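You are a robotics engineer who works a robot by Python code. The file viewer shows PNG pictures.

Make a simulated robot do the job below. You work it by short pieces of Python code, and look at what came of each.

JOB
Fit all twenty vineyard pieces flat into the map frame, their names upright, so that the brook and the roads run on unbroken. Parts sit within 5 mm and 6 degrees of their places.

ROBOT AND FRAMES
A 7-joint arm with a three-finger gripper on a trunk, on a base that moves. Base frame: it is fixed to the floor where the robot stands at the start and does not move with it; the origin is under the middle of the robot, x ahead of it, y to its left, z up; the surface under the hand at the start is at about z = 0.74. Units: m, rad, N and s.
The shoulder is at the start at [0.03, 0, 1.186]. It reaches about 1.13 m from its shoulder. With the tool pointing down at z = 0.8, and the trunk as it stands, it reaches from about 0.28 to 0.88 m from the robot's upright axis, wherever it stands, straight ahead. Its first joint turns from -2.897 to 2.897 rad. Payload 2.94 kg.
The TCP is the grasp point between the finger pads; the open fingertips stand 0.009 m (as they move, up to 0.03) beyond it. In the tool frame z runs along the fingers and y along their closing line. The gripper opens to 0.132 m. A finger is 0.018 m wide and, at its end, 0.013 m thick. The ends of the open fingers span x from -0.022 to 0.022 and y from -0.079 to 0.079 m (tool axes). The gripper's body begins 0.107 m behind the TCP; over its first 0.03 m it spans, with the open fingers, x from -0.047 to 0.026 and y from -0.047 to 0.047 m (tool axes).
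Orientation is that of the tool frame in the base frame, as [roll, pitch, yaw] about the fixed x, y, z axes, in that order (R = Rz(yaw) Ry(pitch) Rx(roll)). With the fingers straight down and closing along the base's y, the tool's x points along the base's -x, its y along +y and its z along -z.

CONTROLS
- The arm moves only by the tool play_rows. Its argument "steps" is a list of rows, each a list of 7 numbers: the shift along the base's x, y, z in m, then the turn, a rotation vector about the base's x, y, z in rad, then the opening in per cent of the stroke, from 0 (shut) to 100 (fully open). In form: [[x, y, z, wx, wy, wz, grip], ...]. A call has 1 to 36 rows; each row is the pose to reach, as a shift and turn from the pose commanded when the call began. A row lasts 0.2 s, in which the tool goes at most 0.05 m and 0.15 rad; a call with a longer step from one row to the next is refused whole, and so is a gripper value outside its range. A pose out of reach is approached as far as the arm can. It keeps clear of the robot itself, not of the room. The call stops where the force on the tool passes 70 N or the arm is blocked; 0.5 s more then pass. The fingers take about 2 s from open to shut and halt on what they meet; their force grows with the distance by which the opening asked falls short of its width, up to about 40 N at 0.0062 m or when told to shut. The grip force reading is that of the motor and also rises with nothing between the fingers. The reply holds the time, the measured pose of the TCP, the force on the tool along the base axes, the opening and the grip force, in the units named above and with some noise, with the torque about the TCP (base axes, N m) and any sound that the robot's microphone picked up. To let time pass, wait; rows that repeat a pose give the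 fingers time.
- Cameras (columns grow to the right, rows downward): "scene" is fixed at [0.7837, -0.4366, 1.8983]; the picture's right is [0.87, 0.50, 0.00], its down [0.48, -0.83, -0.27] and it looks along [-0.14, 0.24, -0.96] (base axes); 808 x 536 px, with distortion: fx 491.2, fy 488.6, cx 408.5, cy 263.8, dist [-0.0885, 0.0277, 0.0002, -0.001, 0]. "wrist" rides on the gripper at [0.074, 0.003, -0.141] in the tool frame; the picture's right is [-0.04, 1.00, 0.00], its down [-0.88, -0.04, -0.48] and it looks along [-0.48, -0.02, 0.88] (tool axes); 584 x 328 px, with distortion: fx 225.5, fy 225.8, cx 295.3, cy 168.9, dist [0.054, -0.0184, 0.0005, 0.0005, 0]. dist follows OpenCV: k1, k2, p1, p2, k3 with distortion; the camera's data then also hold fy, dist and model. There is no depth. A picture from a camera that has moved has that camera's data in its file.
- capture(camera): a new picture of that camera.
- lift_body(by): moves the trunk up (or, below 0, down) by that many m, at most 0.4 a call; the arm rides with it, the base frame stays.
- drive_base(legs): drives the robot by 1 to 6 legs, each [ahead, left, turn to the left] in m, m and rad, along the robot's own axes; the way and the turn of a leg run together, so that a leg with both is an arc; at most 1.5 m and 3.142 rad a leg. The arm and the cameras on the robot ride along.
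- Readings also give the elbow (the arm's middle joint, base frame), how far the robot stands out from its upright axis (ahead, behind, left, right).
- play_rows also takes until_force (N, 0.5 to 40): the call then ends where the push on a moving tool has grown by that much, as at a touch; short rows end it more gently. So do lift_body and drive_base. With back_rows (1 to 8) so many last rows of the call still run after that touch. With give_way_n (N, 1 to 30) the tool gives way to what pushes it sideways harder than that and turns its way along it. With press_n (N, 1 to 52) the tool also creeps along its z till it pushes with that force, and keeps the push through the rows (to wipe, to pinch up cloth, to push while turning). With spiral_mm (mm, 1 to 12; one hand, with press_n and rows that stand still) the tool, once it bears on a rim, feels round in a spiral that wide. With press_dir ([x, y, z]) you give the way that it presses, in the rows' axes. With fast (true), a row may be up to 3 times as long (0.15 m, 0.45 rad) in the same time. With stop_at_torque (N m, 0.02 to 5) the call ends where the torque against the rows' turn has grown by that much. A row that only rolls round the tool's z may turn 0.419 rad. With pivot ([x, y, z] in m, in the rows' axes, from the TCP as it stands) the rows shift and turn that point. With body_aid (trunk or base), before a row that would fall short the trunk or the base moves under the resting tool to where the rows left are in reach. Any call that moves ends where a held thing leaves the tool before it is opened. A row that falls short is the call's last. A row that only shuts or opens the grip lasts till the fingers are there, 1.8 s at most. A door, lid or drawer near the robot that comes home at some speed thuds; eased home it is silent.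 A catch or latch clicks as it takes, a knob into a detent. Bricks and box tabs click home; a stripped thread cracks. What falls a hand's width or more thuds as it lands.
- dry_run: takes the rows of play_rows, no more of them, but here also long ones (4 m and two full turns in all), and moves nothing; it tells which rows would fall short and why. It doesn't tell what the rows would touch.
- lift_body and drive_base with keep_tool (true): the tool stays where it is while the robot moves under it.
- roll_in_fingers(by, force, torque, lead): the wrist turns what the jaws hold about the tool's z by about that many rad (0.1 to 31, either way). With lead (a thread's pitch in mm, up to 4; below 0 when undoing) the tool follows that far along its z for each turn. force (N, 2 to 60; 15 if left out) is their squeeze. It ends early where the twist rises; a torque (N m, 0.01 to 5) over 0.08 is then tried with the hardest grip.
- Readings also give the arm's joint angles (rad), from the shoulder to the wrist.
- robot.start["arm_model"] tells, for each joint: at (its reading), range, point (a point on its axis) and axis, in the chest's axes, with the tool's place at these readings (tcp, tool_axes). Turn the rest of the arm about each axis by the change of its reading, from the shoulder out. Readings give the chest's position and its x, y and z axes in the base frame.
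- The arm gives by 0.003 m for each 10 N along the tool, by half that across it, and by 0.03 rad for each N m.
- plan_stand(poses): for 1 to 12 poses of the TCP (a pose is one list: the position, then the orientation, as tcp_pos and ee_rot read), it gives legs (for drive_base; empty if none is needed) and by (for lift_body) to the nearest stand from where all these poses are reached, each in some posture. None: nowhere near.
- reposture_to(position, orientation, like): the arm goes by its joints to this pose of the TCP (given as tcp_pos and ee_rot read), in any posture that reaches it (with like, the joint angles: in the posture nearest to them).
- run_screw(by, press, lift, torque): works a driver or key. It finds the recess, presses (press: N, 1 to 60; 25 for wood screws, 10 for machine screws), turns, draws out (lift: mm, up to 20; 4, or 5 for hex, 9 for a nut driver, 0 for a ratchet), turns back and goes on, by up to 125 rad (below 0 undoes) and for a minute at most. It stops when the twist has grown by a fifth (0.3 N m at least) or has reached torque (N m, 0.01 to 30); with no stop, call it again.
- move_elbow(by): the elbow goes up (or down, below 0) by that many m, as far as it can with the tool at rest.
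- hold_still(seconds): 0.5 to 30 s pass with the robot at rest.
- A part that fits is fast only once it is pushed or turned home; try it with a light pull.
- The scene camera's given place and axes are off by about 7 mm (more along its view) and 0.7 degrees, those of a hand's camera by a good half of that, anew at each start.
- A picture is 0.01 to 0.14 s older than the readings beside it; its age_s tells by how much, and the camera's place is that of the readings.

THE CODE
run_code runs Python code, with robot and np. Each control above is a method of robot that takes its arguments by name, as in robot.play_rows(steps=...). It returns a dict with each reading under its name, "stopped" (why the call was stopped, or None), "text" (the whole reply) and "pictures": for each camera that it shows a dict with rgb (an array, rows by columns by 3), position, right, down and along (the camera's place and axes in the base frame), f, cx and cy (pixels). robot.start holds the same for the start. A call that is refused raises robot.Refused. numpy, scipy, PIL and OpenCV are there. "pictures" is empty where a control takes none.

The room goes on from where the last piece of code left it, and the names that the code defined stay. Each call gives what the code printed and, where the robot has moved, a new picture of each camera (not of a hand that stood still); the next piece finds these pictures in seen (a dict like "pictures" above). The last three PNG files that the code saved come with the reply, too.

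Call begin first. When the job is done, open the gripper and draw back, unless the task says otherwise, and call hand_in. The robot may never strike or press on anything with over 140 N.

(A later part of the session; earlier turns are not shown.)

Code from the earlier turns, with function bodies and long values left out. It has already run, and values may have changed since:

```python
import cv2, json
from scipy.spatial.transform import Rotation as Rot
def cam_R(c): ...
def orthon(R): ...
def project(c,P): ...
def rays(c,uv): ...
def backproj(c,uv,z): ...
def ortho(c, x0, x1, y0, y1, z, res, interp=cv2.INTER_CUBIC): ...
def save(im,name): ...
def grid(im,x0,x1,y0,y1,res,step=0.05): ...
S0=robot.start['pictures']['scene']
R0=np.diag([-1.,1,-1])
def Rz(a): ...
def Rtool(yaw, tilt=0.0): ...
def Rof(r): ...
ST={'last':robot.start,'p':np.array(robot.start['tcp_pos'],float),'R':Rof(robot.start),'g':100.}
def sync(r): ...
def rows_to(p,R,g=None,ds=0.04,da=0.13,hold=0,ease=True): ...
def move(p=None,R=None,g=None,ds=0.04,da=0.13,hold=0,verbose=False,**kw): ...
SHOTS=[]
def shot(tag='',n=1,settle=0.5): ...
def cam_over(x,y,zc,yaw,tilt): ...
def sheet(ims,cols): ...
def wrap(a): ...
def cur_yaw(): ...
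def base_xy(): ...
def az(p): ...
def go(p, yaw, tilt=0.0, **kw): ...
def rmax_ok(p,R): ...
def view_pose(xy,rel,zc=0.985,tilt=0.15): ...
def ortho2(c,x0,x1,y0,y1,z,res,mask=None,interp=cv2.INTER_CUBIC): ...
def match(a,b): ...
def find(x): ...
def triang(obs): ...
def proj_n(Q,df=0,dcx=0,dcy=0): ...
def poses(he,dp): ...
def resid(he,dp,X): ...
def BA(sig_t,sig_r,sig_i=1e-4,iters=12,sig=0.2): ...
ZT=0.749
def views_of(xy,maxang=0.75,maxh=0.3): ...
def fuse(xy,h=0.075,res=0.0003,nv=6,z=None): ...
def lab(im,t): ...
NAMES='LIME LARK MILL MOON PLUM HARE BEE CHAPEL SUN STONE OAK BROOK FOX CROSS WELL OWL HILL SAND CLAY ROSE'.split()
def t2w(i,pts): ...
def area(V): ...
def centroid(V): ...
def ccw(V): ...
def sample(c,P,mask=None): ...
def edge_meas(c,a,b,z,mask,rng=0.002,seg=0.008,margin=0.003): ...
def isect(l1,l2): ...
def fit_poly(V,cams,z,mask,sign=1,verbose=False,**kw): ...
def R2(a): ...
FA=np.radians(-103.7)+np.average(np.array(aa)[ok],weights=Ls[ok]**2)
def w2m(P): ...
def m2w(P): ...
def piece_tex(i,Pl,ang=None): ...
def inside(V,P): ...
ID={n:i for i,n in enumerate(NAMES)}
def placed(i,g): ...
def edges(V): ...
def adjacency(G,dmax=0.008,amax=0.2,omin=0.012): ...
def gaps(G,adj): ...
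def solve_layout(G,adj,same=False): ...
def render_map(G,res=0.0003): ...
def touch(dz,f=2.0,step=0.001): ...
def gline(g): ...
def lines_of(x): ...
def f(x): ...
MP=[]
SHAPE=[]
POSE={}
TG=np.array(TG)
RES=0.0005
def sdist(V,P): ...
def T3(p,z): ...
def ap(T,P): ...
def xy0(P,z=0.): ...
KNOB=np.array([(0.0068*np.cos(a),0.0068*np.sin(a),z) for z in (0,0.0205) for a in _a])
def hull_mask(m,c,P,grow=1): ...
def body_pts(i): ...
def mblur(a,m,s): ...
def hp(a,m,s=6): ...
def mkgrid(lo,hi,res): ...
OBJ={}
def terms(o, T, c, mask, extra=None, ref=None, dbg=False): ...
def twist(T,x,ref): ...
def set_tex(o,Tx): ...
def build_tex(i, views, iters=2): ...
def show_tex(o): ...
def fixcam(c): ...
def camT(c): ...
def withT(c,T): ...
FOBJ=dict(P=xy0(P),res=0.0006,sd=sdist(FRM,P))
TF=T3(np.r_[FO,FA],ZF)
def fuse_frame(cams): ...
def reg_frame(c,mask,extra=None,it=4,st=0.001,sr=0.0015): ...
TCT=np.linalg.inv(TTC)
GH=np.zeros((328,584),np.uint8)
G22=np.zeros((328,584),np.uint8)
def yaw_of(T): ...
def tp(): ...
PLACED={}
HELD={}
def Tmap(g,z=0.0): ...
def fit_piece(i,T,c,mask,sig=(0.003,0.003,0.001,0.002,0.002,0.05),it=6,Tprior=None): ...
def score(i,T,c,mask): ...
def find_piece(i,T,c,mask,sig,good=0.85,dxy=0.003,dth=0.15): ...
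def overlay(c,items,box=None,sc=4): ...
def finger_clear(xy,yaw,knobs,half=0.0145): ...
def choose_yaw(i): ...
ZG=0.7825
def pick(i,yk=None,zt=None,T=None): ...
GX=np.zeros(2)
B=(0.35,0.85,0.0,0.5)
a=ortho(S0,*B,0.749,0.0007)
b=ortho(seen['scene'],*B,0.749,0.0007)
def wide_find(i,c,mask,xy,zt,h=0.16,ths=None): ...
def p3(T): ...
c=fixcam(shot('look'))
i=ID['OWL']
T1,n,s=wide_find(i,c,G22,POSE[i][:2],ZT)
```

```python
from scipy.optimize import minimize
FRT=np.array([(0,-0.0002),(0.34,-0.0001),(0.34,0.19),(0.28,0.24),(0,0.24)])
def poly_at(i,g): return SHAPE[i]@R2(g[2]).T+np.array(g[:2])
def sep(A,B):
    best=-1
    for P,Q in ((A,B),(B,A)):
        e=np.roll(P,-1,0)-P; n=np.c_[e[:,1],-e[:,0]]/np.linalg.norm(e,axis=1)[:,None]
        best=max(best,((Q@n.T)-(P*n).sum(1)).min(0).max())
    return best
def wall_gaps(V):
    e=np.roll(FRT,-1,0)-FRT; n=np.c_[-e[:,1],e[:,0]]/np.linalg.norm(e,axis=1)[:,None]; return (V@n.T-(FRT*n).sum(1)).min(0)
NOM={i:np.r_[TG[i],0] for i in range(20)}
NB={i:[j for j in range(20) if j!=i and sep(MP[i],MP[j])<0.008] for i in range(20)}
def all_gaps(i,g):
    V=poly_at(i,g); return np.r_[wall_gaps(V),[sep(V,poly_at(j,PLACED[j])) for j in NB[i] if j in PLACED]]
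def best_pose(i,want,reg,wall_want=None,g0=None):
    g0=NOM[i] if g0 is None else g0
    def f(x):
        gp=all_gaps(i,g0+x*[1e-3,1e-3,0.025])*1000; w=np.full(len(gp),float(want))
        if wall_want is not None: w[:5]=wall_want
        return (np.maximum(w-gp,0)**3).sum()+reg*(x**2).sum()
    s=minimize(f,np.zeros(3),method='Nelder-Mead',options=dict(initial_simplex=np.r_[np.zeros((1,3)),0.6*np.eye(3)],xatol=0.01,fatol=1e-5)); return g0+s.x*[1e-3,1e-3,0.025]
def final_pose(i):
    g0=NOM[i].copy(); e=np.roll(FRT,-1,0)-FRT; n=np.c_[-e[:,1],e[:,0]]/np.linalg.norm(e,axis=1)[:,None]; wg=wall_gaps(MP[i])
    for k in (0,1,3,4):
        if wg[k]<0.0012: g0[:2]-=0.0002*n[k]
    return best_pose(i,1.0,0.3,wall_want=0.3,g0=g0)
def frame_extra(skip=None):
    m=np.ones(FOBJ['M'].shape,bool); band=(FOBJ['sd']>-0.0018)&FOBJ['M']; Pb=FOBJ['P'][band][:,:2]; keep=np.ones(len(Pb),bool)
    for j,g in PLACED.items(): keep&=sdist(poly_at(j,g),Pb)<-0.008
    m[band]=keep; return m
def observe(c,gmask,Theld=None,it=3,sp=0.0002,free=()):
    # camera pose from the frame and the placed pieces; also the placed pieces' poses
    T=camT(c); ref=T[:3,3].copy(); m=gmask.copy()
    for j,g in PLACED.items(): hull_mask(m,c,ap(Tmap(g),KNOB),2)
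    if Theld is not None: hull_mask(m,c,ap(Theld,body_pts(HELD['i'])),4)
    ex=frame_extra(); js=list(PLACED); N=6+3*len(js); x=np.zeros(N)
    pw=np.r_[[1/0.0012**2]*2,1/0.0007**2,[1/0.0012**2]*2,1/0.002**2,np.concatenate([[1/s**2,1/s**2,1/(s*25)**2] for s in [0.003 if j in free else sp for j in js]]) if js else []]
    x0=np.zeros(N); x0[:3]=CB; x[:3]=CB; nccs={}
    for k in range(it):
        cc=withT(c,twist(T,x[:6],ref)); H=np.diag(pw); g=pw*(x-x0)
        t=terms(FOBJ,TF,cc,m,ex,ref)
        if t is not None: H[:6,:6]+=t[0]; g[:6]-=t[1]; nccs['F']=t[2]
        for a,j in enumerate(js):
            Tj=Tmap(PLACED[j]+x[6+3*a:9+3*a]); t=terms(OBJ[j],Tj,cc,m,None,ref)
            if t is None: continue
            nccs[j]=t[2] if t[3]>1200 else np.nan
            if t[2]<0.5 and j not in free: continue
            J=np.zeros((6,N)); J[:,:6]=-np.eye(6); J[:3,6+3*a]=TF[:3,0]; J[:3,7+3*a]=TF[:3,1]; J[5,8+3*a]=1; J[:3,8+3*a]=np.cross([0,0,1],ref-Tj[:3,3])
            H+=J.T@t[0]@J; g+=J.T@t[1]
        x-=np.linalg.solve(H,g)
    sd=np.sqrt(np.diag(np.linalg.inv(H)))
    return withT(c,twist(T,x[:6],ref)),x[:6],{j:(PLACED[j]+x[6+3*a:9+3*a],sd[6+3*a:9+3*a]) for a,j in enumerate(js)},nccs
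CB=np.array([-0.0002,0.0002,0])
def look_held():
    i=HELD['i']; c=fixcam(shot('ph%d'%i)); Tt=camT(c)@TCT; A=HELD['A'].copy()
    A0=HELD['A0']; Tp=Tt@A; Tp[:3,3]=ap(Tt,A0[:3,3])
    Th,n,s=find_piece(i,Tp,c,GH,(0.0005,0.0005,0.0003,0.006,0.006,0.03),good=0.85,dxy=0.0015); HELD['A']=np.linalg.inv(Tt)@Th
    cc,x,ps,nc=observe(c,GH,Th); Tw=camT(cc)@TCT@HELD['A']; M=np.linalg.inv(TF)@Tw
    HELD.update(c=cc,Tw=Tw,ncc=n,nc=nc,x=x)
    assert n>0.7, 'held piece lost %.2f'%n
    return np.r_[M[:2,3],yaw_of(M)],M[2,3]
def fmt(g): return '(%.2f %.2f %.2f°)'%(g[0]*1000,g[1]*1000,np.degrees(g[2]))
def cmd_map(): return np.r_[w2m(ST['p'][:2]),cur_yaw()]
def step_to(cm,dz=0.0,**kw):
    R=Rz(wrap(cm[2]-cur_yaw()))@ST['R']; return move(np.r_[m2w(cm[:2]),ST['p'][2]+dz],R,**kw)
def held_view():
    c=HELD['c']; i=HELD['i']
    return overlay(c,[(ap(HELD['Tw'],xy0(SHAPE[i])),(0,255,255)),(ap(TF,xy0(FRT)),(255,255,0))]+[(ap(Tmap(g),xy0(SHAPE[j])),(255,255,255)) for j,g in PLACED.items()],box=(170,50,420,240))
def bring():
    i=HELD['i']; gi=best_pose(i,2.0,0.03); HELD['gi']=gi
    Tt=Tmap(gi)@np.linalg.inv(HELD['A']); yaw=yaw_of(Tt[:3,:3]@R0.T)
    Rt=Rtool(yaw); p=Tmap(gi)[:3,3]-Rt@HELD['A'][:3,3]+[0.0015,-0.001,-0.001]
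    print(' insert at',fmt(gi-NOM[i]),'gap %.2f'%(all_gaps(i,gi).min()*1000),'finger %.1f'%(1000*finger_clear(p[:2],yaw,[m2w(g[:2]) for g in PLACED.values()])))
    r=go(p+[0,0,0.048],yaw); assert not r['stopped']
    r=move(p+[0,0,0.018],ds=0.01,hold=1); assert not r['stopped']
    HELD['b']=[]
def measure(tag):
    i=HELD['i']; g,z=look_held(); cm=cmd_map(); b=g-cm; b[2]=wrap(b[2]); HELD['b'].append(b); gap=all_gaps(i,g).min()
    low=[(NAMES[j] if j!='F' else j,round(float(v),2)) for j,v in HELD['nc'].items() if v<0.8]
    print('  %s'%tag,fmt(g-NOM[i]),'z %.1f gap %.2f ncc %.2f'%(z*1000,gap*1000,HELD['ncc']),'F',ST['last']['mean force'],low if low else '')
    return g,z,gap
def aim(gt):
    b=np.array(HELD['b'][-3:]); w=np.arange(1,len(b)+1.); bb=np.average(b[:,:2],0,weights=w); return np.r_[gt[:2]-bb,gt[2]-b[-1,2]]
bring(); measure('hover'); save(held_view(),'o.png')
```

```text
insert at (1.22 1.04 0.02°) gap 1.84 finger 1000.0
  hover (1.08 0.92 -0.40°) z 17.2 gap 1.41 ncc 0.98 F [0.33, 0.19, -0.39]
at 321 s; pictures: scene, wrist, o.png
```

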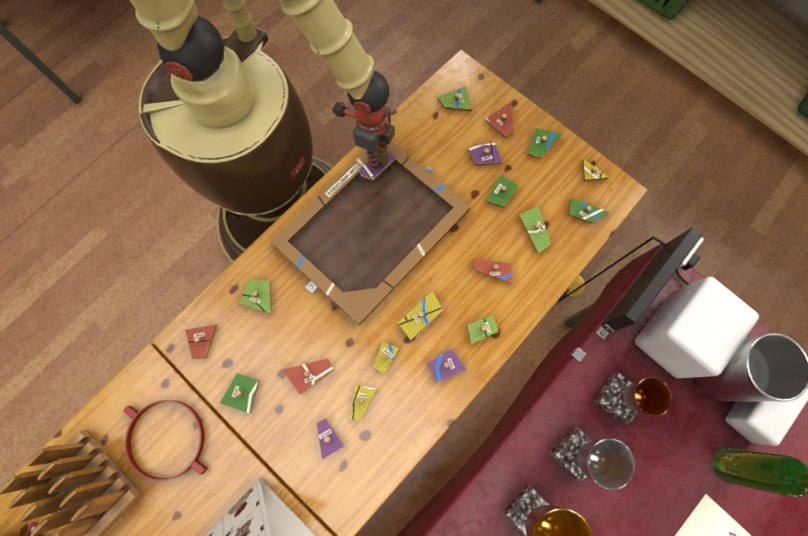

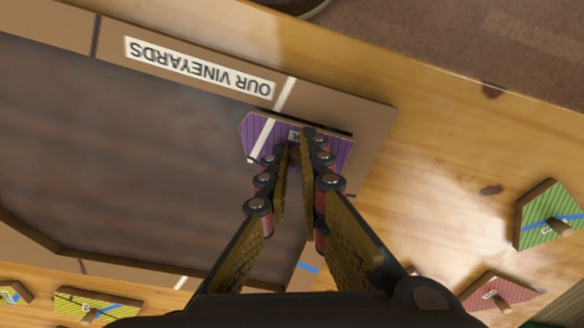

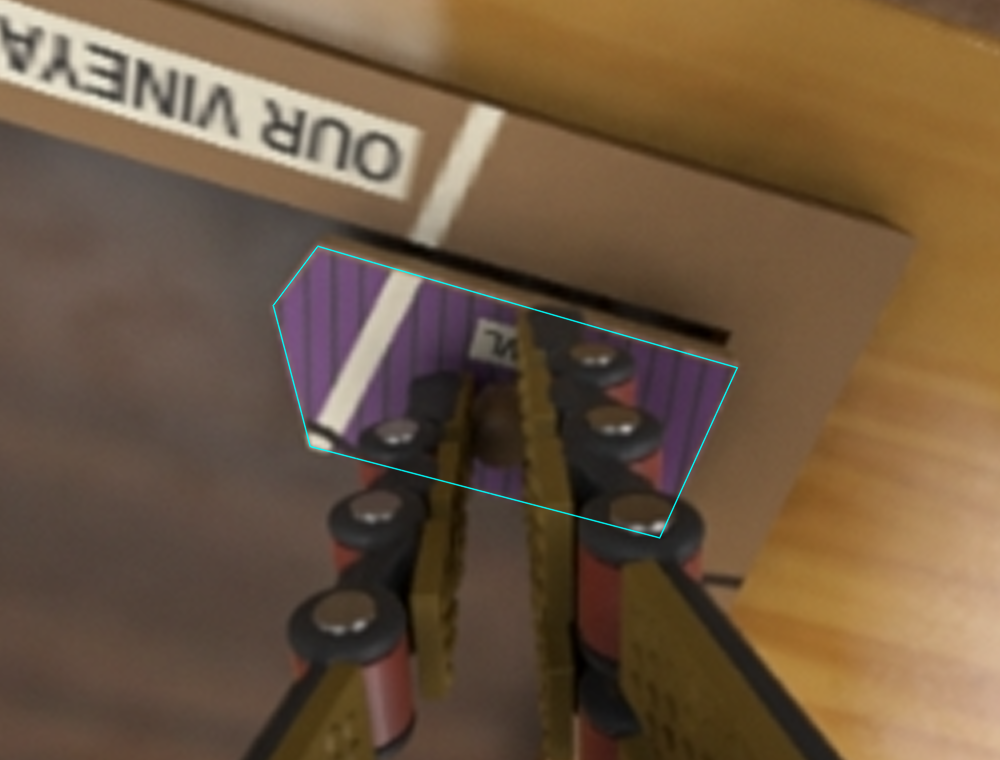

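```python
def insert(tries=4):
    i=HELD['i']; gi=HELD['gi']; gbest=all_gaps(i,gi).min(); need=min(0.0011,gbest-0.0004)
    for att in range(tries):
        g,z,gap=measure('hover')
        for k in range(6):
            if gap>=need-0.00005*k and 0.0128<z<0.0155: break
            r=step_to(aim(gi),dz=(0.014-z) if not 0.0132<z<0.015 else 0,ds=0.003,hold=1); g,z,gap=measure('hover')
        cm=cmd_map(); a=aim(gi); cm[:2]=0.5*(cm[:2]+a[:2])
        r=step_to(cm,dz=0.0016-z,ds=0.0015,until_force=2.5)
        g,z,gap=measure('down')
        if z<0.004: return g,z
        print('  caught on an edge; lifting'); move(ST['p']+[0,0,0.0145-z],ds=0.002,hold=1); HELD['b']=[]
    raise RuntimeError('not inserted')
def seat(g,z):
    i=HELD['i']; gf=final_pose(i); print('  final target',fmt(gf-NOM[i]))
    def err(g): return np.abs(poly_at(i,g)-poly_at(i,gf)).max()
    for k in range(5):
        if err(g)<0.0004+0.00007*k and z<0.0016: break
        r=step_to(aim(gf),dz=(0.0009-z) if not 0.0003<z<0.0015 else 0,ds=0.001,hold=1); g,z,gap=measure('slide')
        f=np.array(ST['last']['mean force'])
        if np.linalg.norm(f)>12: raise RuntimeError('force')
    return g,z
def release():
    i=HELD['i']; M=np.linalg.inv(TF)@HELD['Tw']
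    move(g=12); r=move(g=20,hold=2)
    PLACED[i]=np.r_[M[:2,3],yaw_of(M)]; HELD.clear()
    move(ST['p']+[0,0,0.022],ds=0.006); move(ST['p']+[0,0,0.045],ds=0.02,g=22,hold=1)
    return check((i,))
def check(free=(),mask=None):
    c=fixcam(shot('chk')); cc,x,ps,nc=observe(c,G22 if mask is None else mask,it=5,free=free,sp=0.0003); HELD['c']=cc; msg=[]
    for j,(g,sd) in ps.items():
        if j in nc:
            d=g-PLACED[j]
            if j in free or np.abs(d[:2]).max()>0.00025 or nc[j]<0.85: msg.append('%s %s d%s ncc %.2f'%(NAMES[j],fmt(g-NOM[j]),fmt(d),nc[j]))
            if not nc[j]<0.8: PLACED[j]=g
    print('  check:',' | '.join(msg),'F ncc %.2f'%nc.get('F',0),'x',np.round(x*1000,1)); return cc
def map_view(cc,res=0.0004):
    P=mkgrid((-0.04,-0.04),(0.38,0.28),res); uv=project(cc,ap(TF,xy0(P))).astype(np.float32); return cv2.remap(cc['rgb'],uv[...,0],uv[...,1],cv2.INTER_CUBIC)
g,z=insert(); g,z=seat(g,z); save(held_view(),'o.png')
r=touch(0.004,f=1.5,step=0.0005); print(r['stopped']); measure('floor')
```

```text
hover (1.07 0.91 -0.42°) z 17.2 gap 1.39 ncc 0.98 F [-0.05, -0.17, 0.23] 
  hover (1.27 1.35 0.06°) z 14.3 gap 1.88 ncc 0.98 F [0.08, 0.13, -0.31] 
  down (1.43 1.38 0.01°) z 1.9 gap 2.05 ncc 0.98 F [0.06, 0.28, -0.56] 
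  final target (-0.20 -0.20 0.00°)
  slide (-0.06 -0.57 -0.08°) z 0.2 gap 0.17 ncc 0.98 F [0.07, 0.25, 0.52] 
stopped in row 5: the force on the tool changed by as much as was asked; the commanded pose now lies on the row's line, as far along as the tool got
  floor (0.12 0.07 -0.10°) z 0.3 gap 0.71 ncc 0.98 F [0.23, -0.1, 0.05]
at 329 s; pictures: scene, wrist, o.png
```

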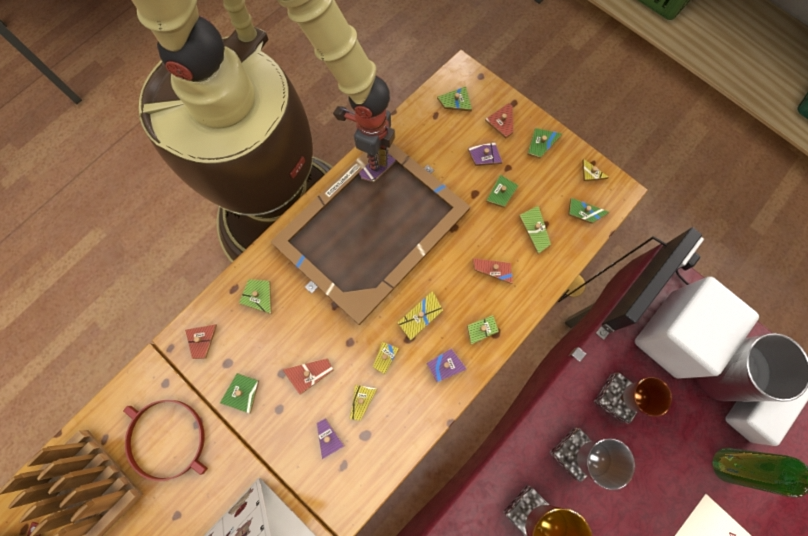

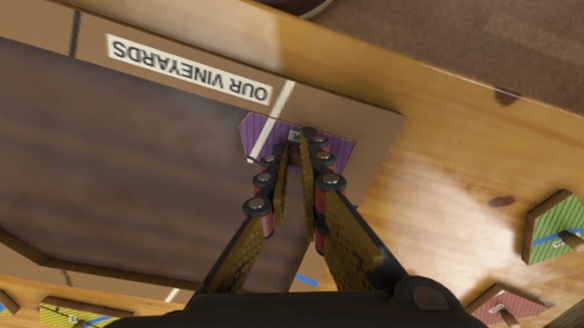

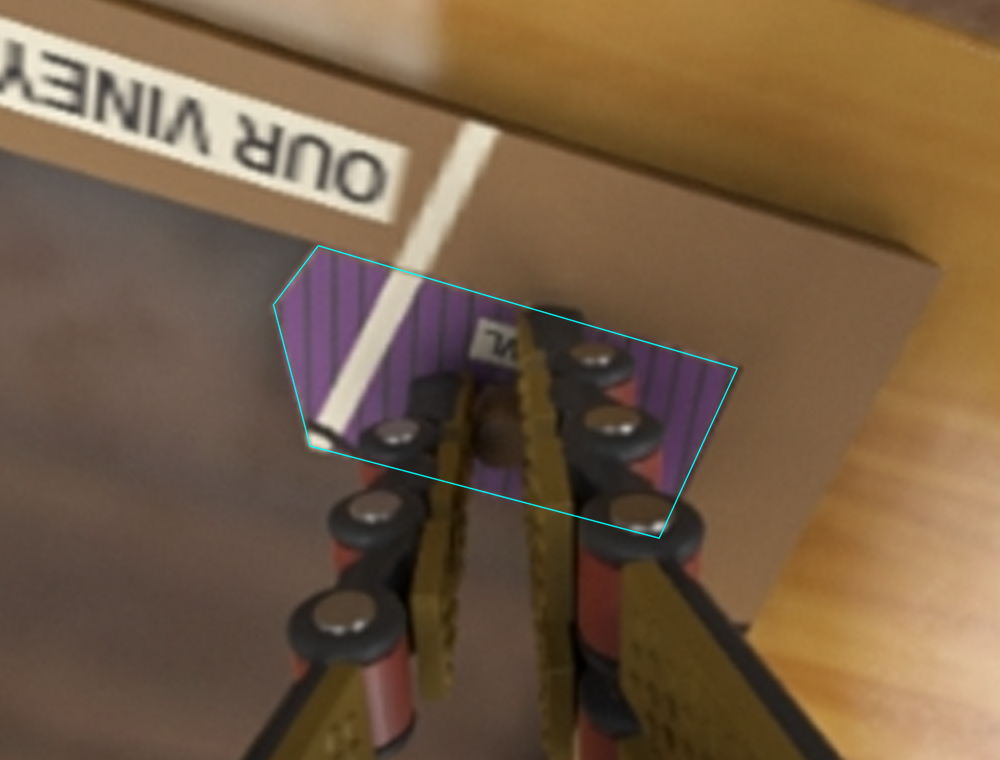

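```python
cc=release(); save(map_view(cc),'m.png')
GX=np.array([-0.0004,0.0007])
def do(name):
    i=ID[name]; pick(i); bring(); g,z=insert(); g,z=seat(g,z)
    if z>0.0007:
        r=touch(z+0.0005,f=1.5,step=0.0005); g,z,gap=measure('floor')
    assert z<0.0015
    return release()
cc=do('CHAPEL'); save(map_view(cc),'m2.png')
```

```text
check: OWL (-0.23 -0.06 -0.25°) d(-0.36 -0.13 -0.15°) ncc 0.99 F ncc 0.97 x [ 0.5  1.2  1.3 -0.1  0.7  1.3]
CHAPEL yaws [-14.  -5.] finger clearance 164.6
 pre: ncc 0.98 off [-1.8  1.9] moved [-0.2  0.6 -0.3]
 grip 0.0105 40.4 [-0.1, -0.5, -0.7]
 at grip ncc 0.94 [-0.76  1.04 33.1 ] [-0.1   0.06] | lifted ncc 0.94 [-0.78  0.99 33.1 ] [-0.12  0.05] turned -8.85 sd [0.23 0.17 0.55 9.6  9.92 8.34] w 0.0105
 insert at (1.22 -1.13 0.00°) gap 1.85 finger 161.5
  hover (3.34 -0.64 -0.21°) z 18.5 gap 1.23 ncc 0.94 F [0.12, 0.15, -0.26] 
  hover (1.32 -0.47 0.26°) z 13.7 gap 1.05 ncc 0.94 F [-0.13, -0.09, -0.19] 
  hover (1.32 -0.45 0.19°) z 13.7 gap 1.07 ncc 0.94 F [-0.07, -0.09, -0.44] 
  down (1.54 -1.25 0.15°) z 1.1 gap 1.90 ncc 0.94 F [-0.15, -0.38, -0.55] 
  final target (-0.20 0.20 0.00°)
  slide (-0.69 -0.09 -0.28°) z 0.9 gap -0.20 ncc 0.94 F [-0.52, -1.47, -0.43] 
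  slide (-0.17 0.49 -0.38°) z 1.5 gap -0.00 ncc 0.94 F [-0.06, 0.23, 0.11] 
  floor (-0.67 0.67 -0.34°) z 0.1 gap -0.21 ncc 0.94 F [-0.4, -1.62, 0.41] 
  check: CHAPEL (-0.66 0.38 -0.16°) d(0.01 -0.29 0.18°) ncc 0.98 F ncc 0.98 x [-1.6  0.6  0.3  0.1  0.4  0.7]
at 367 s; pictures: scene, wrist, m.png, m2.png
```

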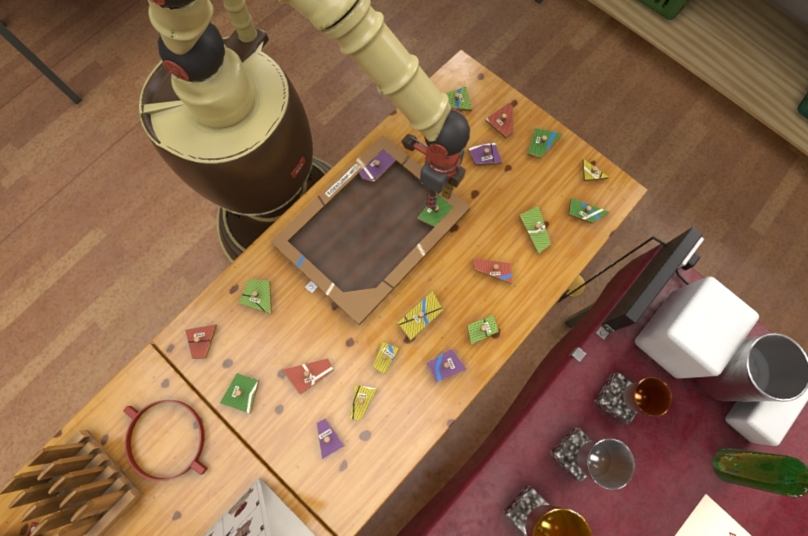

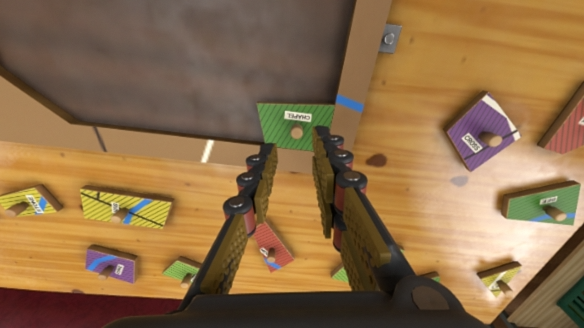

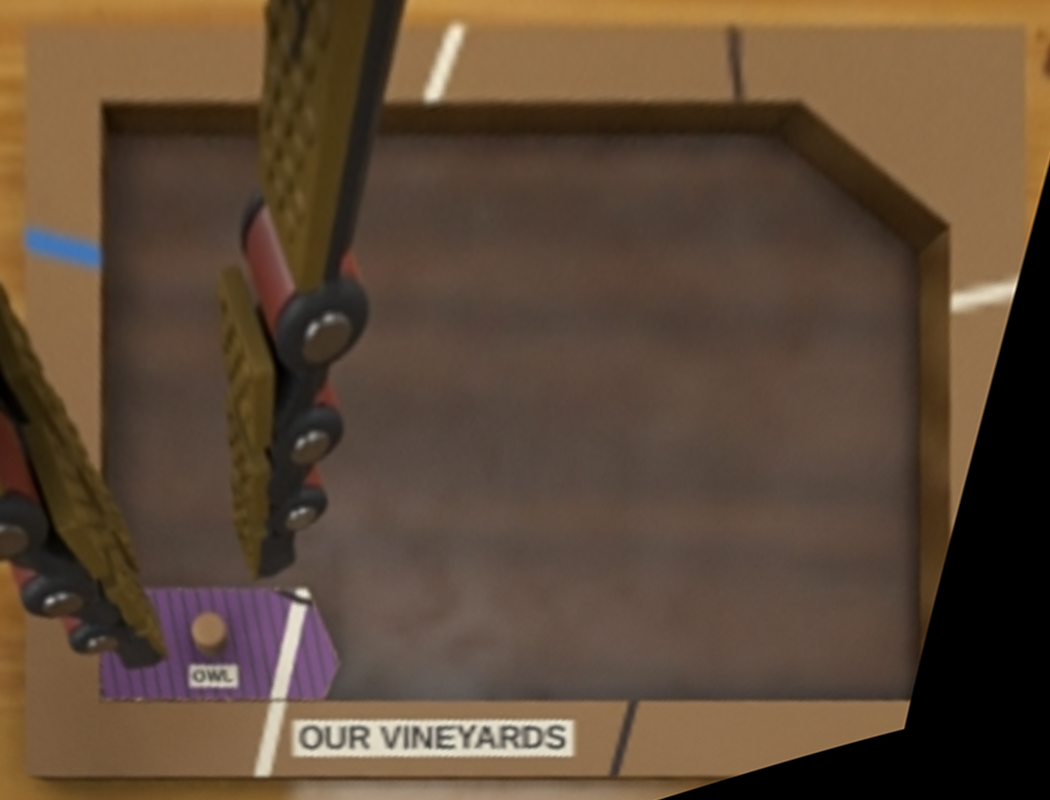

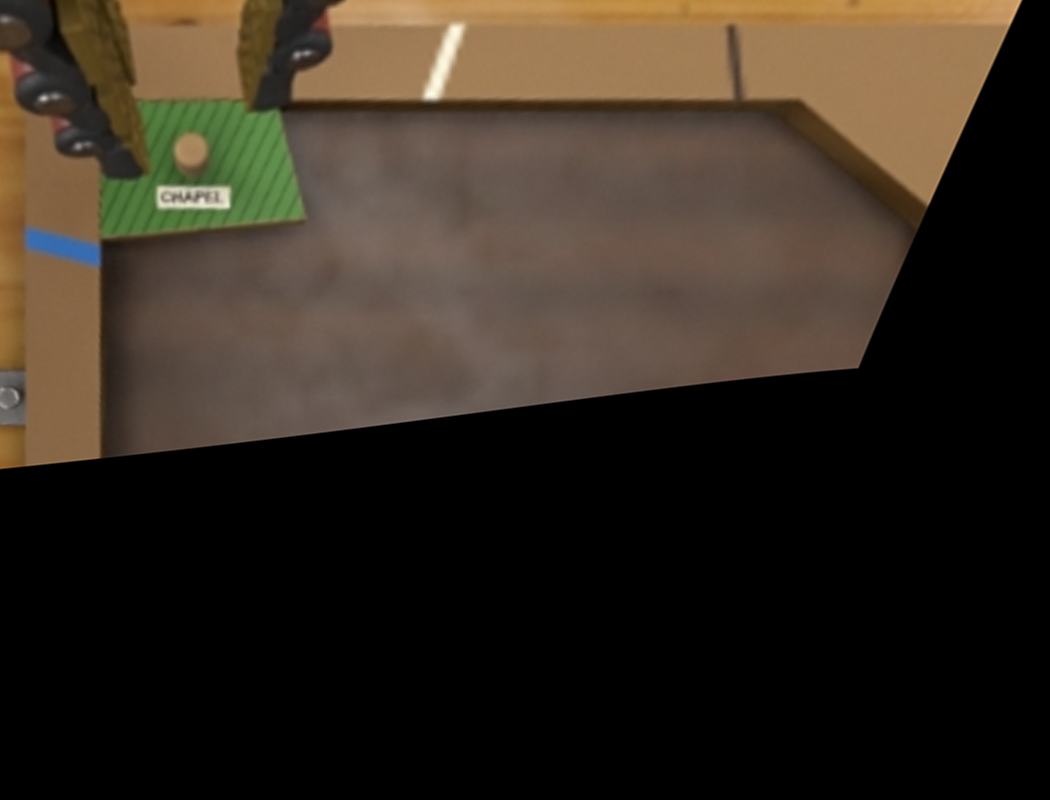

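```python
cc=do('FOX'); cc=do('BEE'); save(map_view(cc,0.0005),'m.png')
```

```text
FOX yaws [-14.  66.] finger clearance 223.6
 pre: ncc 0.98 off [-0.5  3.2] moved [ 1.1  0.2 -0.7]
 grip 0.0109 40.5 [0.1, 0.3, -0.4]
 at grip ncc 0.96 [-0.5   0.94 33.2 ] [0.18 0.16] | lifted ncc 0.96 [-0.51  0.95 33.12] [0.18 0.19] turned 11.53 sd [0.12 0.13 0.44 9.86 9.41 3.25] w 0.0109
 insert at (-1.03 -1.12 0.00°) gap 1.85 finger 223.5
  hover (0.64 -0.94 1.12°) z 18.5 gap -0.36 ncc 0.95 F [-0.14, -0.36, -0.45] 
  hover (-1.06 -0.15 0.11°) z 14.3 gap 0.91 ncc 0.95 F [-0.03, -0.02, -0.3] [('CHAPEL', 0.69)]
  hover (-0.40 -0.35 0.14°) z 13.1 gap 1.11 ncc 0.95 F [0.04, 0.19, -0.31] 
  down (-1.34 -1.45 0.15°) z 1.5 gap 2.10 ncc 0.95 F [0.08, -0.28, -0.24] 
  final target (0.20 0.20 0.00°)
  slide (0.42 0.57 -0.28°) z 1.6 gap -0.15 ncc 0.95 F [0.39, 0.01, -0.29] 
  slide (0.42 0.56 -0.25°) z 1.6 gap -0.12 ncc 0.95 F [-0.09, 0.02, -0.32] 
  slide (-0.26 -0.54 0.32°) z 1.0 gap 0.93 ncc 0.95 F [0.02, 0.21, -0.24] 
  slide (-0.23 -0.53 0.34°) z 1.0 gap 0.89 ncc 0.95 F [0.12, -0.29, -0.43] 
  slide (0.32 0.32 -0.18°) z 1.1 gap 0.18 ncc 0.95 F [-0.08, -0.34, -0.36] 
  floor (0.71 -0.22 -0.08°) z 0.5 gap 0.12 ncc 0.95 F [0.3, 0.22, 0.07] 
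  check: FOX (0.19 0.01 0.72°) d(-0.52 0.23 0.80°) ncc 0.98 F ncc 0.98 x [-0.1  1.   1.2  0.2 -0.1 -1.2]
BEE yaws [-14.  10.] finger clearance 135.7
 pre: ncc 0.97 off [-0.4 -0.6] moved [ 0.2  0.4 -0.2]
 grip 0.0112 40.0 [0.3, -0.1, -0.7]
 at grip ncc 0.92 [-0.64  1.11 32.48] [-0.2  -0.29] | lifted ncc 0.92 [-0.65  1.1  32.54] [-0.23 -0.31] turned -3.83 sd [0.23 0.13 0.55 9.7  9.75 5.01] w 0.0112
 insert at (-1.04 1.11 0.02°) gap 1.85 finger 134.6
  hover (-1.16 -0.25 -0.88°) z 16.2 gap -0.24 ncc 0.93 F [0.13, 0.12, -0.4] 
  hover (-0.99 0.76 -0.40°) z 13.7 gap 1.16 ncc 0.93 F [0.2, 0.18, 0.15] 
  down (-1.18 0.78 -0.50°) z 2.0 gap 1.10 ncc 0.92 F [-0.11, -0.2, -0.46] [('CHAPEL', 0.76)]
  final target (0.20 -0.20 0.00°)
  slide (0.45 -0.28 0.05°) z 1.0 gap 0.35 ncc 0.92 F [0.48, 0.93, 0.07] 
  floor (0.41 -0.01 -0.04°) z -0.0 gap 0.41 ncc 0.92 F [-0.01, -0.03, 0.14] 
  check: CHAPEL (-0.46 0.28 -0.18°) d(-0.04 -0.07 -0.02°) ncc 0.83 | BEE (-0.05 -0.14 -0.06°) d(-0.46 -0.13 -0.02°) ncc 0.96 F ncc 0.94 x [-0.2  1.1  0.5  0.2 -0.5  1.7]
at 438 s; pictures: scene, wrist, m.png
```

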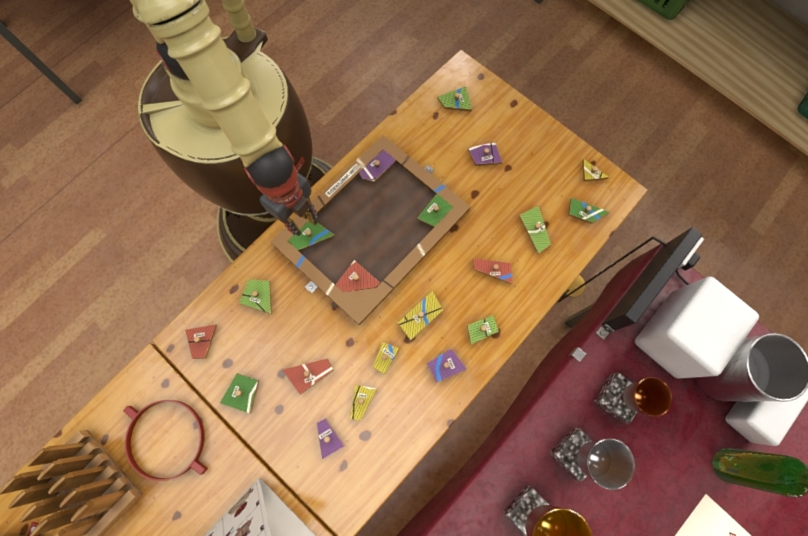

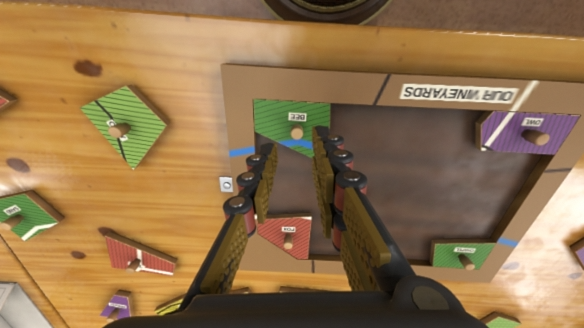

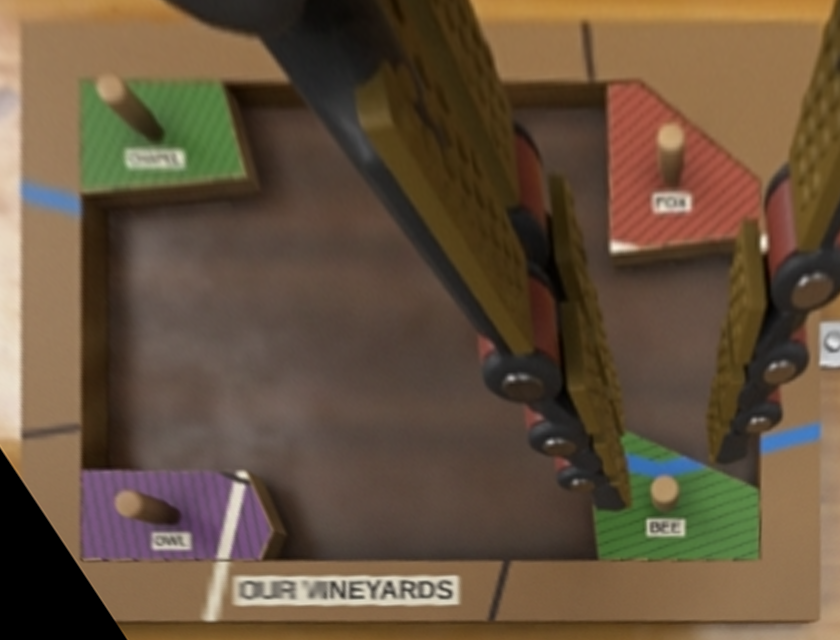

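```python
ZG=0.783
def seat(g,z):
    i=HELD['i']; gf=final_pose(i); gf[:2]-=0.0003*(ST['R'][:2,1]@R2(FA)); print('  final target',fmt(gf-NOM[i]))
    def err(g): return np.abs(poly_at(i,g)-poly_at(i,gf)).max()
    for k in range(5):
        if err(g)<0.0005+0.00007*k and z<0.0015: break
        r=step_to(aim(gf),dz=(0.0005-z) if not 0.0001<z<0.001 else 0,ds=0.001,hold=1); g,z,gap=measure('slide')
        f=np.array(ST['last']['mean force'])
        if np.linalg.norm(f)>12: raise RuntimeError('force')
    return g,z
def do(name):
    i=ID[name]; pick(i); bring(); g,z=insert(); g,z=seat(g,z)
    if z>0.0011:
        r=touch(z+0.0003,f=1.5,step=0.0005); g,z,gap=measure('floor')
    assert z<0.0015
    return release()
cc=do('CLAY'); cc=do('HARE'); save(map_view(cc,0.0005),'m.png')
```

```text
CLAY yaws [-19.  96.] finger clearance 37.5
 pre: ncc 0.98 off [-1.3  0.1] moved [1.7 0.1 0.8]
 grip 0.0102 39.7 [-0.2, 0.3, -0.1]
 at grip ncc 0.95 [-0.47  1.03 34.12] [-0.5  -0.11] | lifted ncc 0.96 [-0.49  1.04 34.12] [-0.51 -0.08] turned 7.33 sd [0.09 0.21 0.46 9.53 8.22 3.76] w 0.0102
 insert at (1.22 0.73 -0.00°) gap 1.85 finger 38.9
  hover (1.33 3.11 1.27°) z 16.2 gap 1.29 ncc 0.95 F [-0.15, 0.1, -0.88] [('F', 0.47), ('OWL', 0.73), ('BEE', 0.76)]
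  hover (0.58 -0.37 -0.09°) z 14.4 gap 0.82 ncc 0.95 F [-0.36, -0.12, -0.21] 
  hover (1.60 -0.40 -0.05°) z 14.8 gap 0.79 ncc 0.95 F [0.26, -0.17, -0.12] 
  hover (1.34 0.90 -0.03°) z 14.2 gap 1.95 ncc 0.95 F [-0.37, -0.46, -0.39] 
  down (1.83 -0.41 0.01°) z 2.0 gap 0.73 ncc 0.95 F [0.19, 0.0, -0.41] 
  final target (0.09 -0.07 0.00°)
  slide (0.43 0.46 0.08°) z 0.5 gap 1.01 ncc 0.95 F [0.25, 0.26, -0.2] 
  slide (0.14 0.40 0.12°) z 0.0 gap 0.71 ncc 0.95 F [-0.16, -0.04, 0.3] 
  check: CLAY (-0.22 0.07 0.76°) d(-0.36 -0.33 0.64°) ncc 0.98 F ncc 0.98 x [-1.2  0.6  0.4  0.5 -0.4  0.2]
HARE yaws [ -14. -128.] finger clearance 43.0
 pre: ncc 0.98 off [-3. -0.] moved [-0.4  0.4  0.2]
 grip 0.0108 39.9 [-0.5, -0.5, -0.7]
 at grip ncc 0.96 [-0.69  0.78 34.63] [-0.26 -0.55] | lifted ncc 0.96 [-0.59  0.92 34.49] [-0.28 -0.43] turned 16.17 sd [0.22 0.15 0.51 9.65 9.42 8.01] w 0.0108
 insert at (1.15 0.61 -0.18°) gap 1.13 finger 34.7
  hover (1.23 0.57 0.88°) z 17.4 gap 0.72 ncc 0.94 F [-0.2, 0.09, -0.23] 
  hover (1.49 0.98 0.14°) z 13.6 gap 0.66 ncc 0.94 F [-0.18, -0.06, -0.35] 
  hover (0.28 0.29 -0.39°) z 14.3 gap 0.63 ncc 0.94 F [-0.04, -0.02, -0.36] 
  hover (0.92 0.21 -0.36°) z 13.8 gap 0.75 ncc 0.94 F [-0.45, -0.07, -0.35] [('FOX', 0.74)]
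  down (1.42 1.32 -0.23°) z 1.8 gap 0.45 ncc 0.95 F [-1.18, 0.56, -0.16] 
  final target (0.08 -0.06 0.02°)
  slide (0.16 0.86 0.25°) z 0.1 gap 0.61 ncc 0.94 F [-0.07, -0.01, -0.39] 
  slide (0.11 0.06 0.29°) z 1.0 gap 0.57 ncc 0.95 F [-0.29, 0.29, -0.45] [('FOX', 0.65)]
  check: HARE (-0.04 -0.31 0.79°) d(-0.16 -0.37 0.50°) ncc 0.98 F ncc 0.93 x [-0.4  0.9  0.2 -0.8 -0.5  0.9]
at 509 s; pictures: scene, wrist, m.png
```

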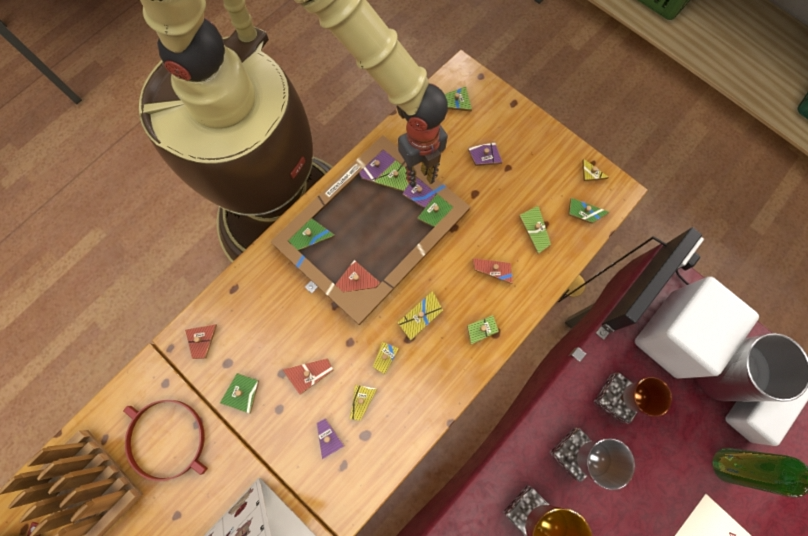

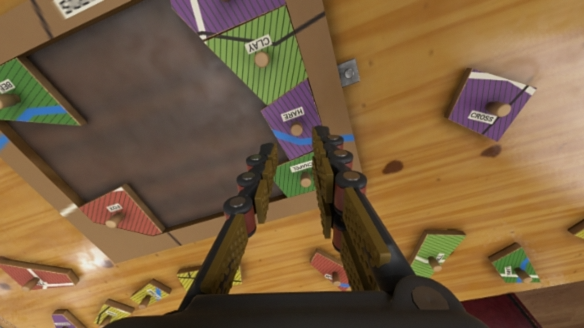

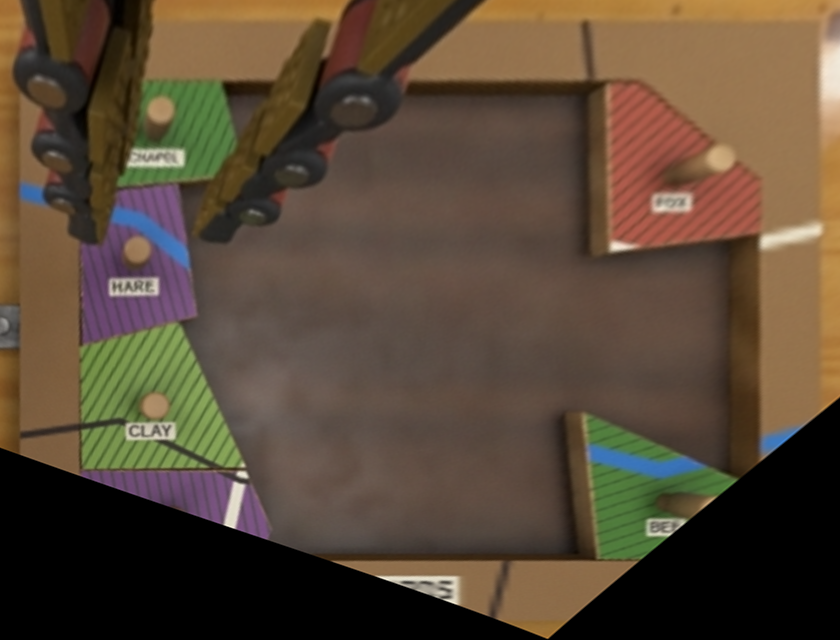

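```python
def observe(c,gmask,Theld=None,it=10,sp=0.0002,free=()):
    T=camT(c); ref=T[:3,3].copy(); m=gmask.copy(); it=max(it,10)
    for j,g in PLACED.items(): hull_mask(m,c,ap(Tmap(g),KNOB),2)
    if Theld is not None: hull_mask(m,c,ap(Theld,body_pts(HELD['i'])),4)
    ex=frame_extra(); js=list(PLACED); N=6+3*len(js); x=np.zeros(N)
    pw=np.r_[[1/0.0012**2]*2,1/0.0007**2,[1/0.0012**2]*2,1/0.002**2,np.concatenate([[1/s**2,1/s**2,1/(s*25)**2] for s in [0.003 if j in free else sp for j in js]]) if js else []]
    x0=np.zeros(N); x0[:3]=CB; x[:3]=CB; nccs={}
    for k in range(it):
        cc=withT(c,twist(T,x[:6],ref)); H=np.diag(pw); g=pw*(x-x0)
        t=terms(FOBJ,TF,cc,m,ex,ref)
        if t is not None: H[:6,:6]+=t[0]; g[:6]-=t[1]; nccs['F']=t[2]
        for a,j in enumerate(js):
            Tj=Tmap(PLACED[j]+x[6+3*a:9+3*a]); t=terms(OBJ[j],Tj,cc,m,None,ref)
            if t is None: continue
            near=np.linalg.norm(Tj[:2,3]-ref[:2])<0.19
            nccs[j]=t[2] if (t[3]>1200 and near) else np.nan
            if t[2]<0.5 and j not in free: continue
            J=np.zeros((6,N)); J[:,:6]=-np.eye(6); J[:3,6+3*a]=TF[:3,0]; J[:3,7+3*a]=TF[:3,1]; J[5,8+3*a]=1; J[:3,8+3*a]=np.cross([0,0,1],ref-Tj[:3,3])
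            wt=1.0 if near else 0.3
            H+=wt*J.T@t[0]@J; g+=wt*J.T@t[1]
        dx=np.linalg.solve(H,g); x-=dx
        if k>=1 and np.abs(dx[:3]).max()<6e-5 and np.abs(dx[3:]).max()<6e-4: break
    sd=np.sqrt(np.diag(np.linalg.inv(H)))
    return withT(c,twist(T,x[:6],ref)),x[:6],{j:(PLACED[j]+x[6+3*a:9+3*a],sd[6+3*a:9+3*a]) for a,j in enumerate(js)},nccs
CB=np.array([-0.0005,0.0006,0.0002])
_fp=final_pose
def final_pose(i):
    g=_fp(i); g[2]-=np.radians(0.25); return g
cc=do('MOON'); cc=do('SAND'); save(map_view(cc,0.0005),'m.png')
```

```text
MOON yaws [-14. 121.] finger clearance 18.9
 pre: ncc 0.98 off [-0.5 -0.3] moved [-0.6  0.7 -0.2]
 grip 0.0104 40.1 [0.6, 1.0, 0.7]
 at grip ncc 0.96 [-0.62  0.91 33.88] [-0.29 -0.06] | lifted ncc 0.95 [-0.61  0.89 33.9 ] [-0.32 -0.06] turned -14.22 sd [0.1  0.23 0.53 9.85 9.27 5.94] w 0.0104
 insert at (-1.02 1.03 -0.09°) gap 1.83 finger 16.7
  hover (-0.95 1.72 0.03°) z 17.9 gap 1.77 ncc 0.95 F [0.54, 0.08, -0.33] 
  hover (-0.47 0.71 -0.03°) z 13.4 gap 1.29 ncc 0.95 F [0.03, -0.19, -0.02] 
  down (-0.37 0.28 -0.13°) z 1.2 gap 1.17 ncc 0.95 F [0.02, 0.07, 0.15] 
  final target (0.49 0.07 -0.25°)
  slide (0.64 0.60 -0.62°) z 0.4 gap 0.05 ncc 0.95 F [0.42, 0.28, -0.19] 
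  slide (0.12 0.12 -0.17°) z 0.1 gap 0.66 ncc 0.95 F [-0.31, 0.11, -0.33] 
  check: MOON (-0.22 0.33 -0.92°) d(-0.34 0.21 -0.75°) ncc 0.98 F ncc 0.94 x [ 0.1 -0.2  0.7 -0.2 -0.3  0.8]
SAND yaws [-14.  11.] finger clearance 25.2
 pre: ncc 0.99 off [-0.8  1. ] moved [ 0.5  0.4 -0.5]
 grip 0.0109 39.6 [-0.5, 0.0, -0.5]
 at grip ncc 0.95 [-0.11  0.97 34.25] [-0.07  0.11] | lifted ncc 0.95 [-0.14  0.98 34.21] [-0.08  0.14] turned 8.53 sd [0.19 0.11 0.53 9.56 9.54 4.7 ] w 0.0109
 insert at (-0.38 0.21 -0.00°) gap 0.51 finger 29.4
  hover (0.10 0.58 0.99°) z 16.6 gap 0.09 ncc 0.95 F [0.07, -0.09, -0.38] 
  hover (0.27 0.09 0.04°) z 15.1 gap 0.48 ncc 0.95 F [0.09, -0.12, -0.32] 
  down (-1.08 0.46 0.12°) z 1.0 gap 0.28 ncc 0.96 F [-0.18, 0.1, -0.53] 
  final target (0.70 0.07 -0.34°)
  slide (0.39 0.34 -0.38°) z 0.3 gap 0.21 ncc 0.96 F [0.09, 0.0, -0.29] 
  check: FOX (-0.13 0.71 0.82°) d(-0.45 0.77 0.13°) ncc 0.95 | MOON (-0.17 -0.05 -0.59°) d(0.05 -0.38 0.33°) ncc 0.98 | SAND (0.49 -0.44 -0.16°) d(0.11 -0.79 0.22°) ncc 0.98 F ncc 0.95 x [-0.4  0.4  0.8  0.9 -0.2  0.2]
at 574 s; pictures: scene, wrist, m.png
```

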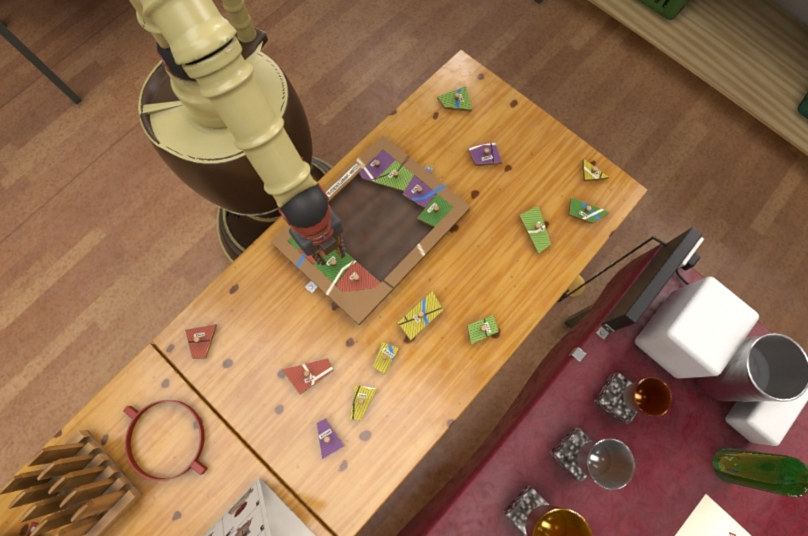

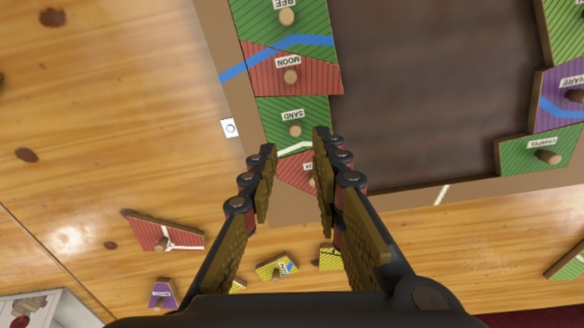

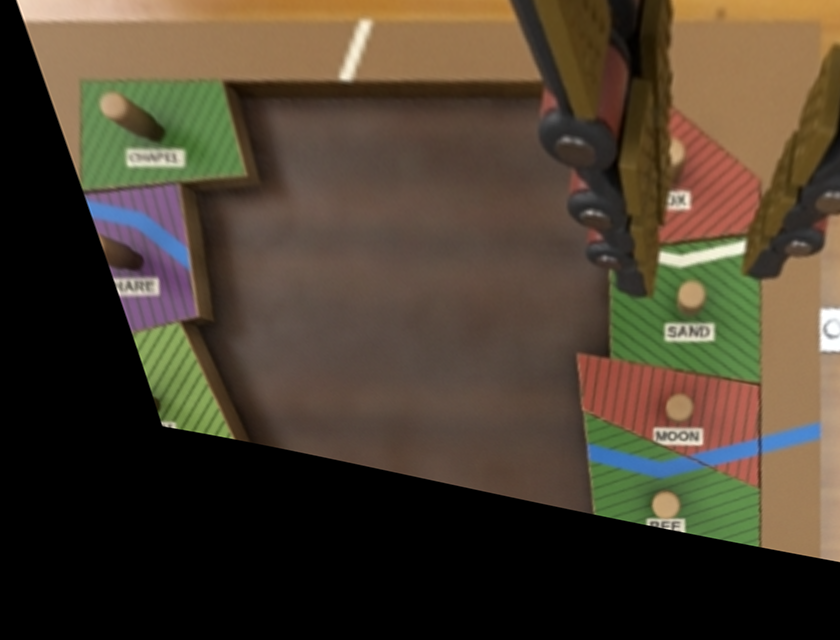

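```python
_pick=pick
def pick(i,**kw):
    o=_pick(i,**kw); HELD['turn']=wrap(yaw_of(fixT(ST)@HELD['A'])-POSE[i][2]); return o
def fixT(ST):
    T=np.eye(4); T[:3,:3]=ST['R']; T[:3,3]=ST['p']; return T
def final_pose(i):
    g=_fp(i); g[2]-=np.radians(0.15)+0.035*np.clip(HELD.get('turn',0),-0.25,0.25); return g
cc=do('MILL'); cc=do('BROOK'); save(map_view(cc,0.0005),'m.png')
```

```text
MILL yaws [ -14. -130.] finger clearance 61.8
 pre: ncc 0.97 off [-2.3 -0.4] moved [-0.2 -0.3 -0.1]
 grip 0.012 40.3 [-0.4, -0.3, 0.3]
 at grip ncc 0.94 [ 1.48  0.38 32.86] [-0.03 -0.32] | lifted ncc 0.95 [ 1.5   0.38 32.85] [-0.07 -0.29] turned 1.17 sd [0.13 0.08 0.25 6.61 7.81 3.2 ] w 0.012
 insert at (0.59 -1.12 0.00°) gap 1.84 finger 63.3
  hover (0.55 -0.82 0.62°) z 17.4 gap 1.04 ncc 0.94 F [0.24, -0.01, -0.76] 
  hover (0.79 -0.46 -0.19°) z 14.1 gap 0.98 ncc 0.94 F [-0.35, 0.17, -0.7] 
  hover (0.82 -0.48 -0.20°) z 14.1 gap 1.00 ncc 0.94 F [-0.27, -0.06, -0.14] 
  hover (0.77 -2.11 0.34°) z 13.5 gap 1.60 ncc 0.94 F [-0.03, -0.22, -0.27] 
  down (0.16 -1.64 0.33°) z 1.8 gap 1.14 ncc 0.94 F [0.08, 0.03, -0.84] 
  final target (0.30 0.20 -0.17°)
  slide (0.75 0.22 -0.21°) z 0.6 gap 0.29 ncc 0.94 F [0.09, 0.01, -0.61] 
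  check: FOX (-0.22 1.02 0.69°) d(-0.08 0.32 -0.13°) ncc 0.98 | MILL (0.70 0.24 -0.21°) d(-0.05 0.02 -0.00°) ncc 0.98 F ncc 0.98 x [ 0.4  0.   0.1  0.  -0.   0.1]
BROOK yaws [-14. -30.] finger clearance 37.0
 pre: ncc 0.98 off [-2.9  0.1] moved [-0.1 -1.3 -0.3]
 grip 0.0101 40.1 [-0.2, -0.2, -0.1]
 at grip ncc 0.93 [-0.39  1.12 33.05] [-0.39 -0.32] | lifted ncc 0.94 [-0.41  0.94 33.07] [-0.39 -0.33] turned -14.74 sd [ 0.22  0.25  0.58  9.93  9.96 14.68] w 0.0101
 insert at (1.35 -1.20 -0.21°) gap 1.84 finger 35.7
  hover (1.67 -0.66 -0.47°) z 17.0 gap 1.19 ncc 0.93 F [-0.53, 0.08, -0.59] 
  hover (0.43 -0.70 -0.09°) z 13.5 gap 0.90 ncc 0.93 F [0.6, 0.04, -0.63] 
  hover (0.44 -0.69 -0.13°) z 13.5 gap 0.93 ncc 0.93 F [-0.12, -0.29, -0.26] 
  hover (1.69 -1.37 -0.16°) z 13.9 gap 2.03 ncc 0.93 F [0.22, -0.15, -0.49] 
  down (2.59 -0.86 -0.24°) z 1.4 gap 1.48 ncc 0.93 F [-0.15, -0.17, -0.11] 
  final target (0.47 0.30 0.14°)
  slide (0.90 -0.38 -0.33°) z 1.0 gap 0.97 ncc 0.93 F [0.21, -0.1, 0.03] 
  slide (0.10 -0.09 0.16°) z 0.2 gap 0.49 ncc 0.93 F [-0.48, 0.36, 1.38] 
  check: MILL (0.40 0.39 -0.14°) d(-0.31 0.15 0.07°) ncc 0.96 | BROOK (0.42 0.34 -0.14°) d(0.31 0.43 -0.30°) ncc 0.98 F ncc 0.97 x [-1.  -0.2  0.  -0.6  0.7  0.9]
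at 642 s; pictures: scene, wrist, m.png
```

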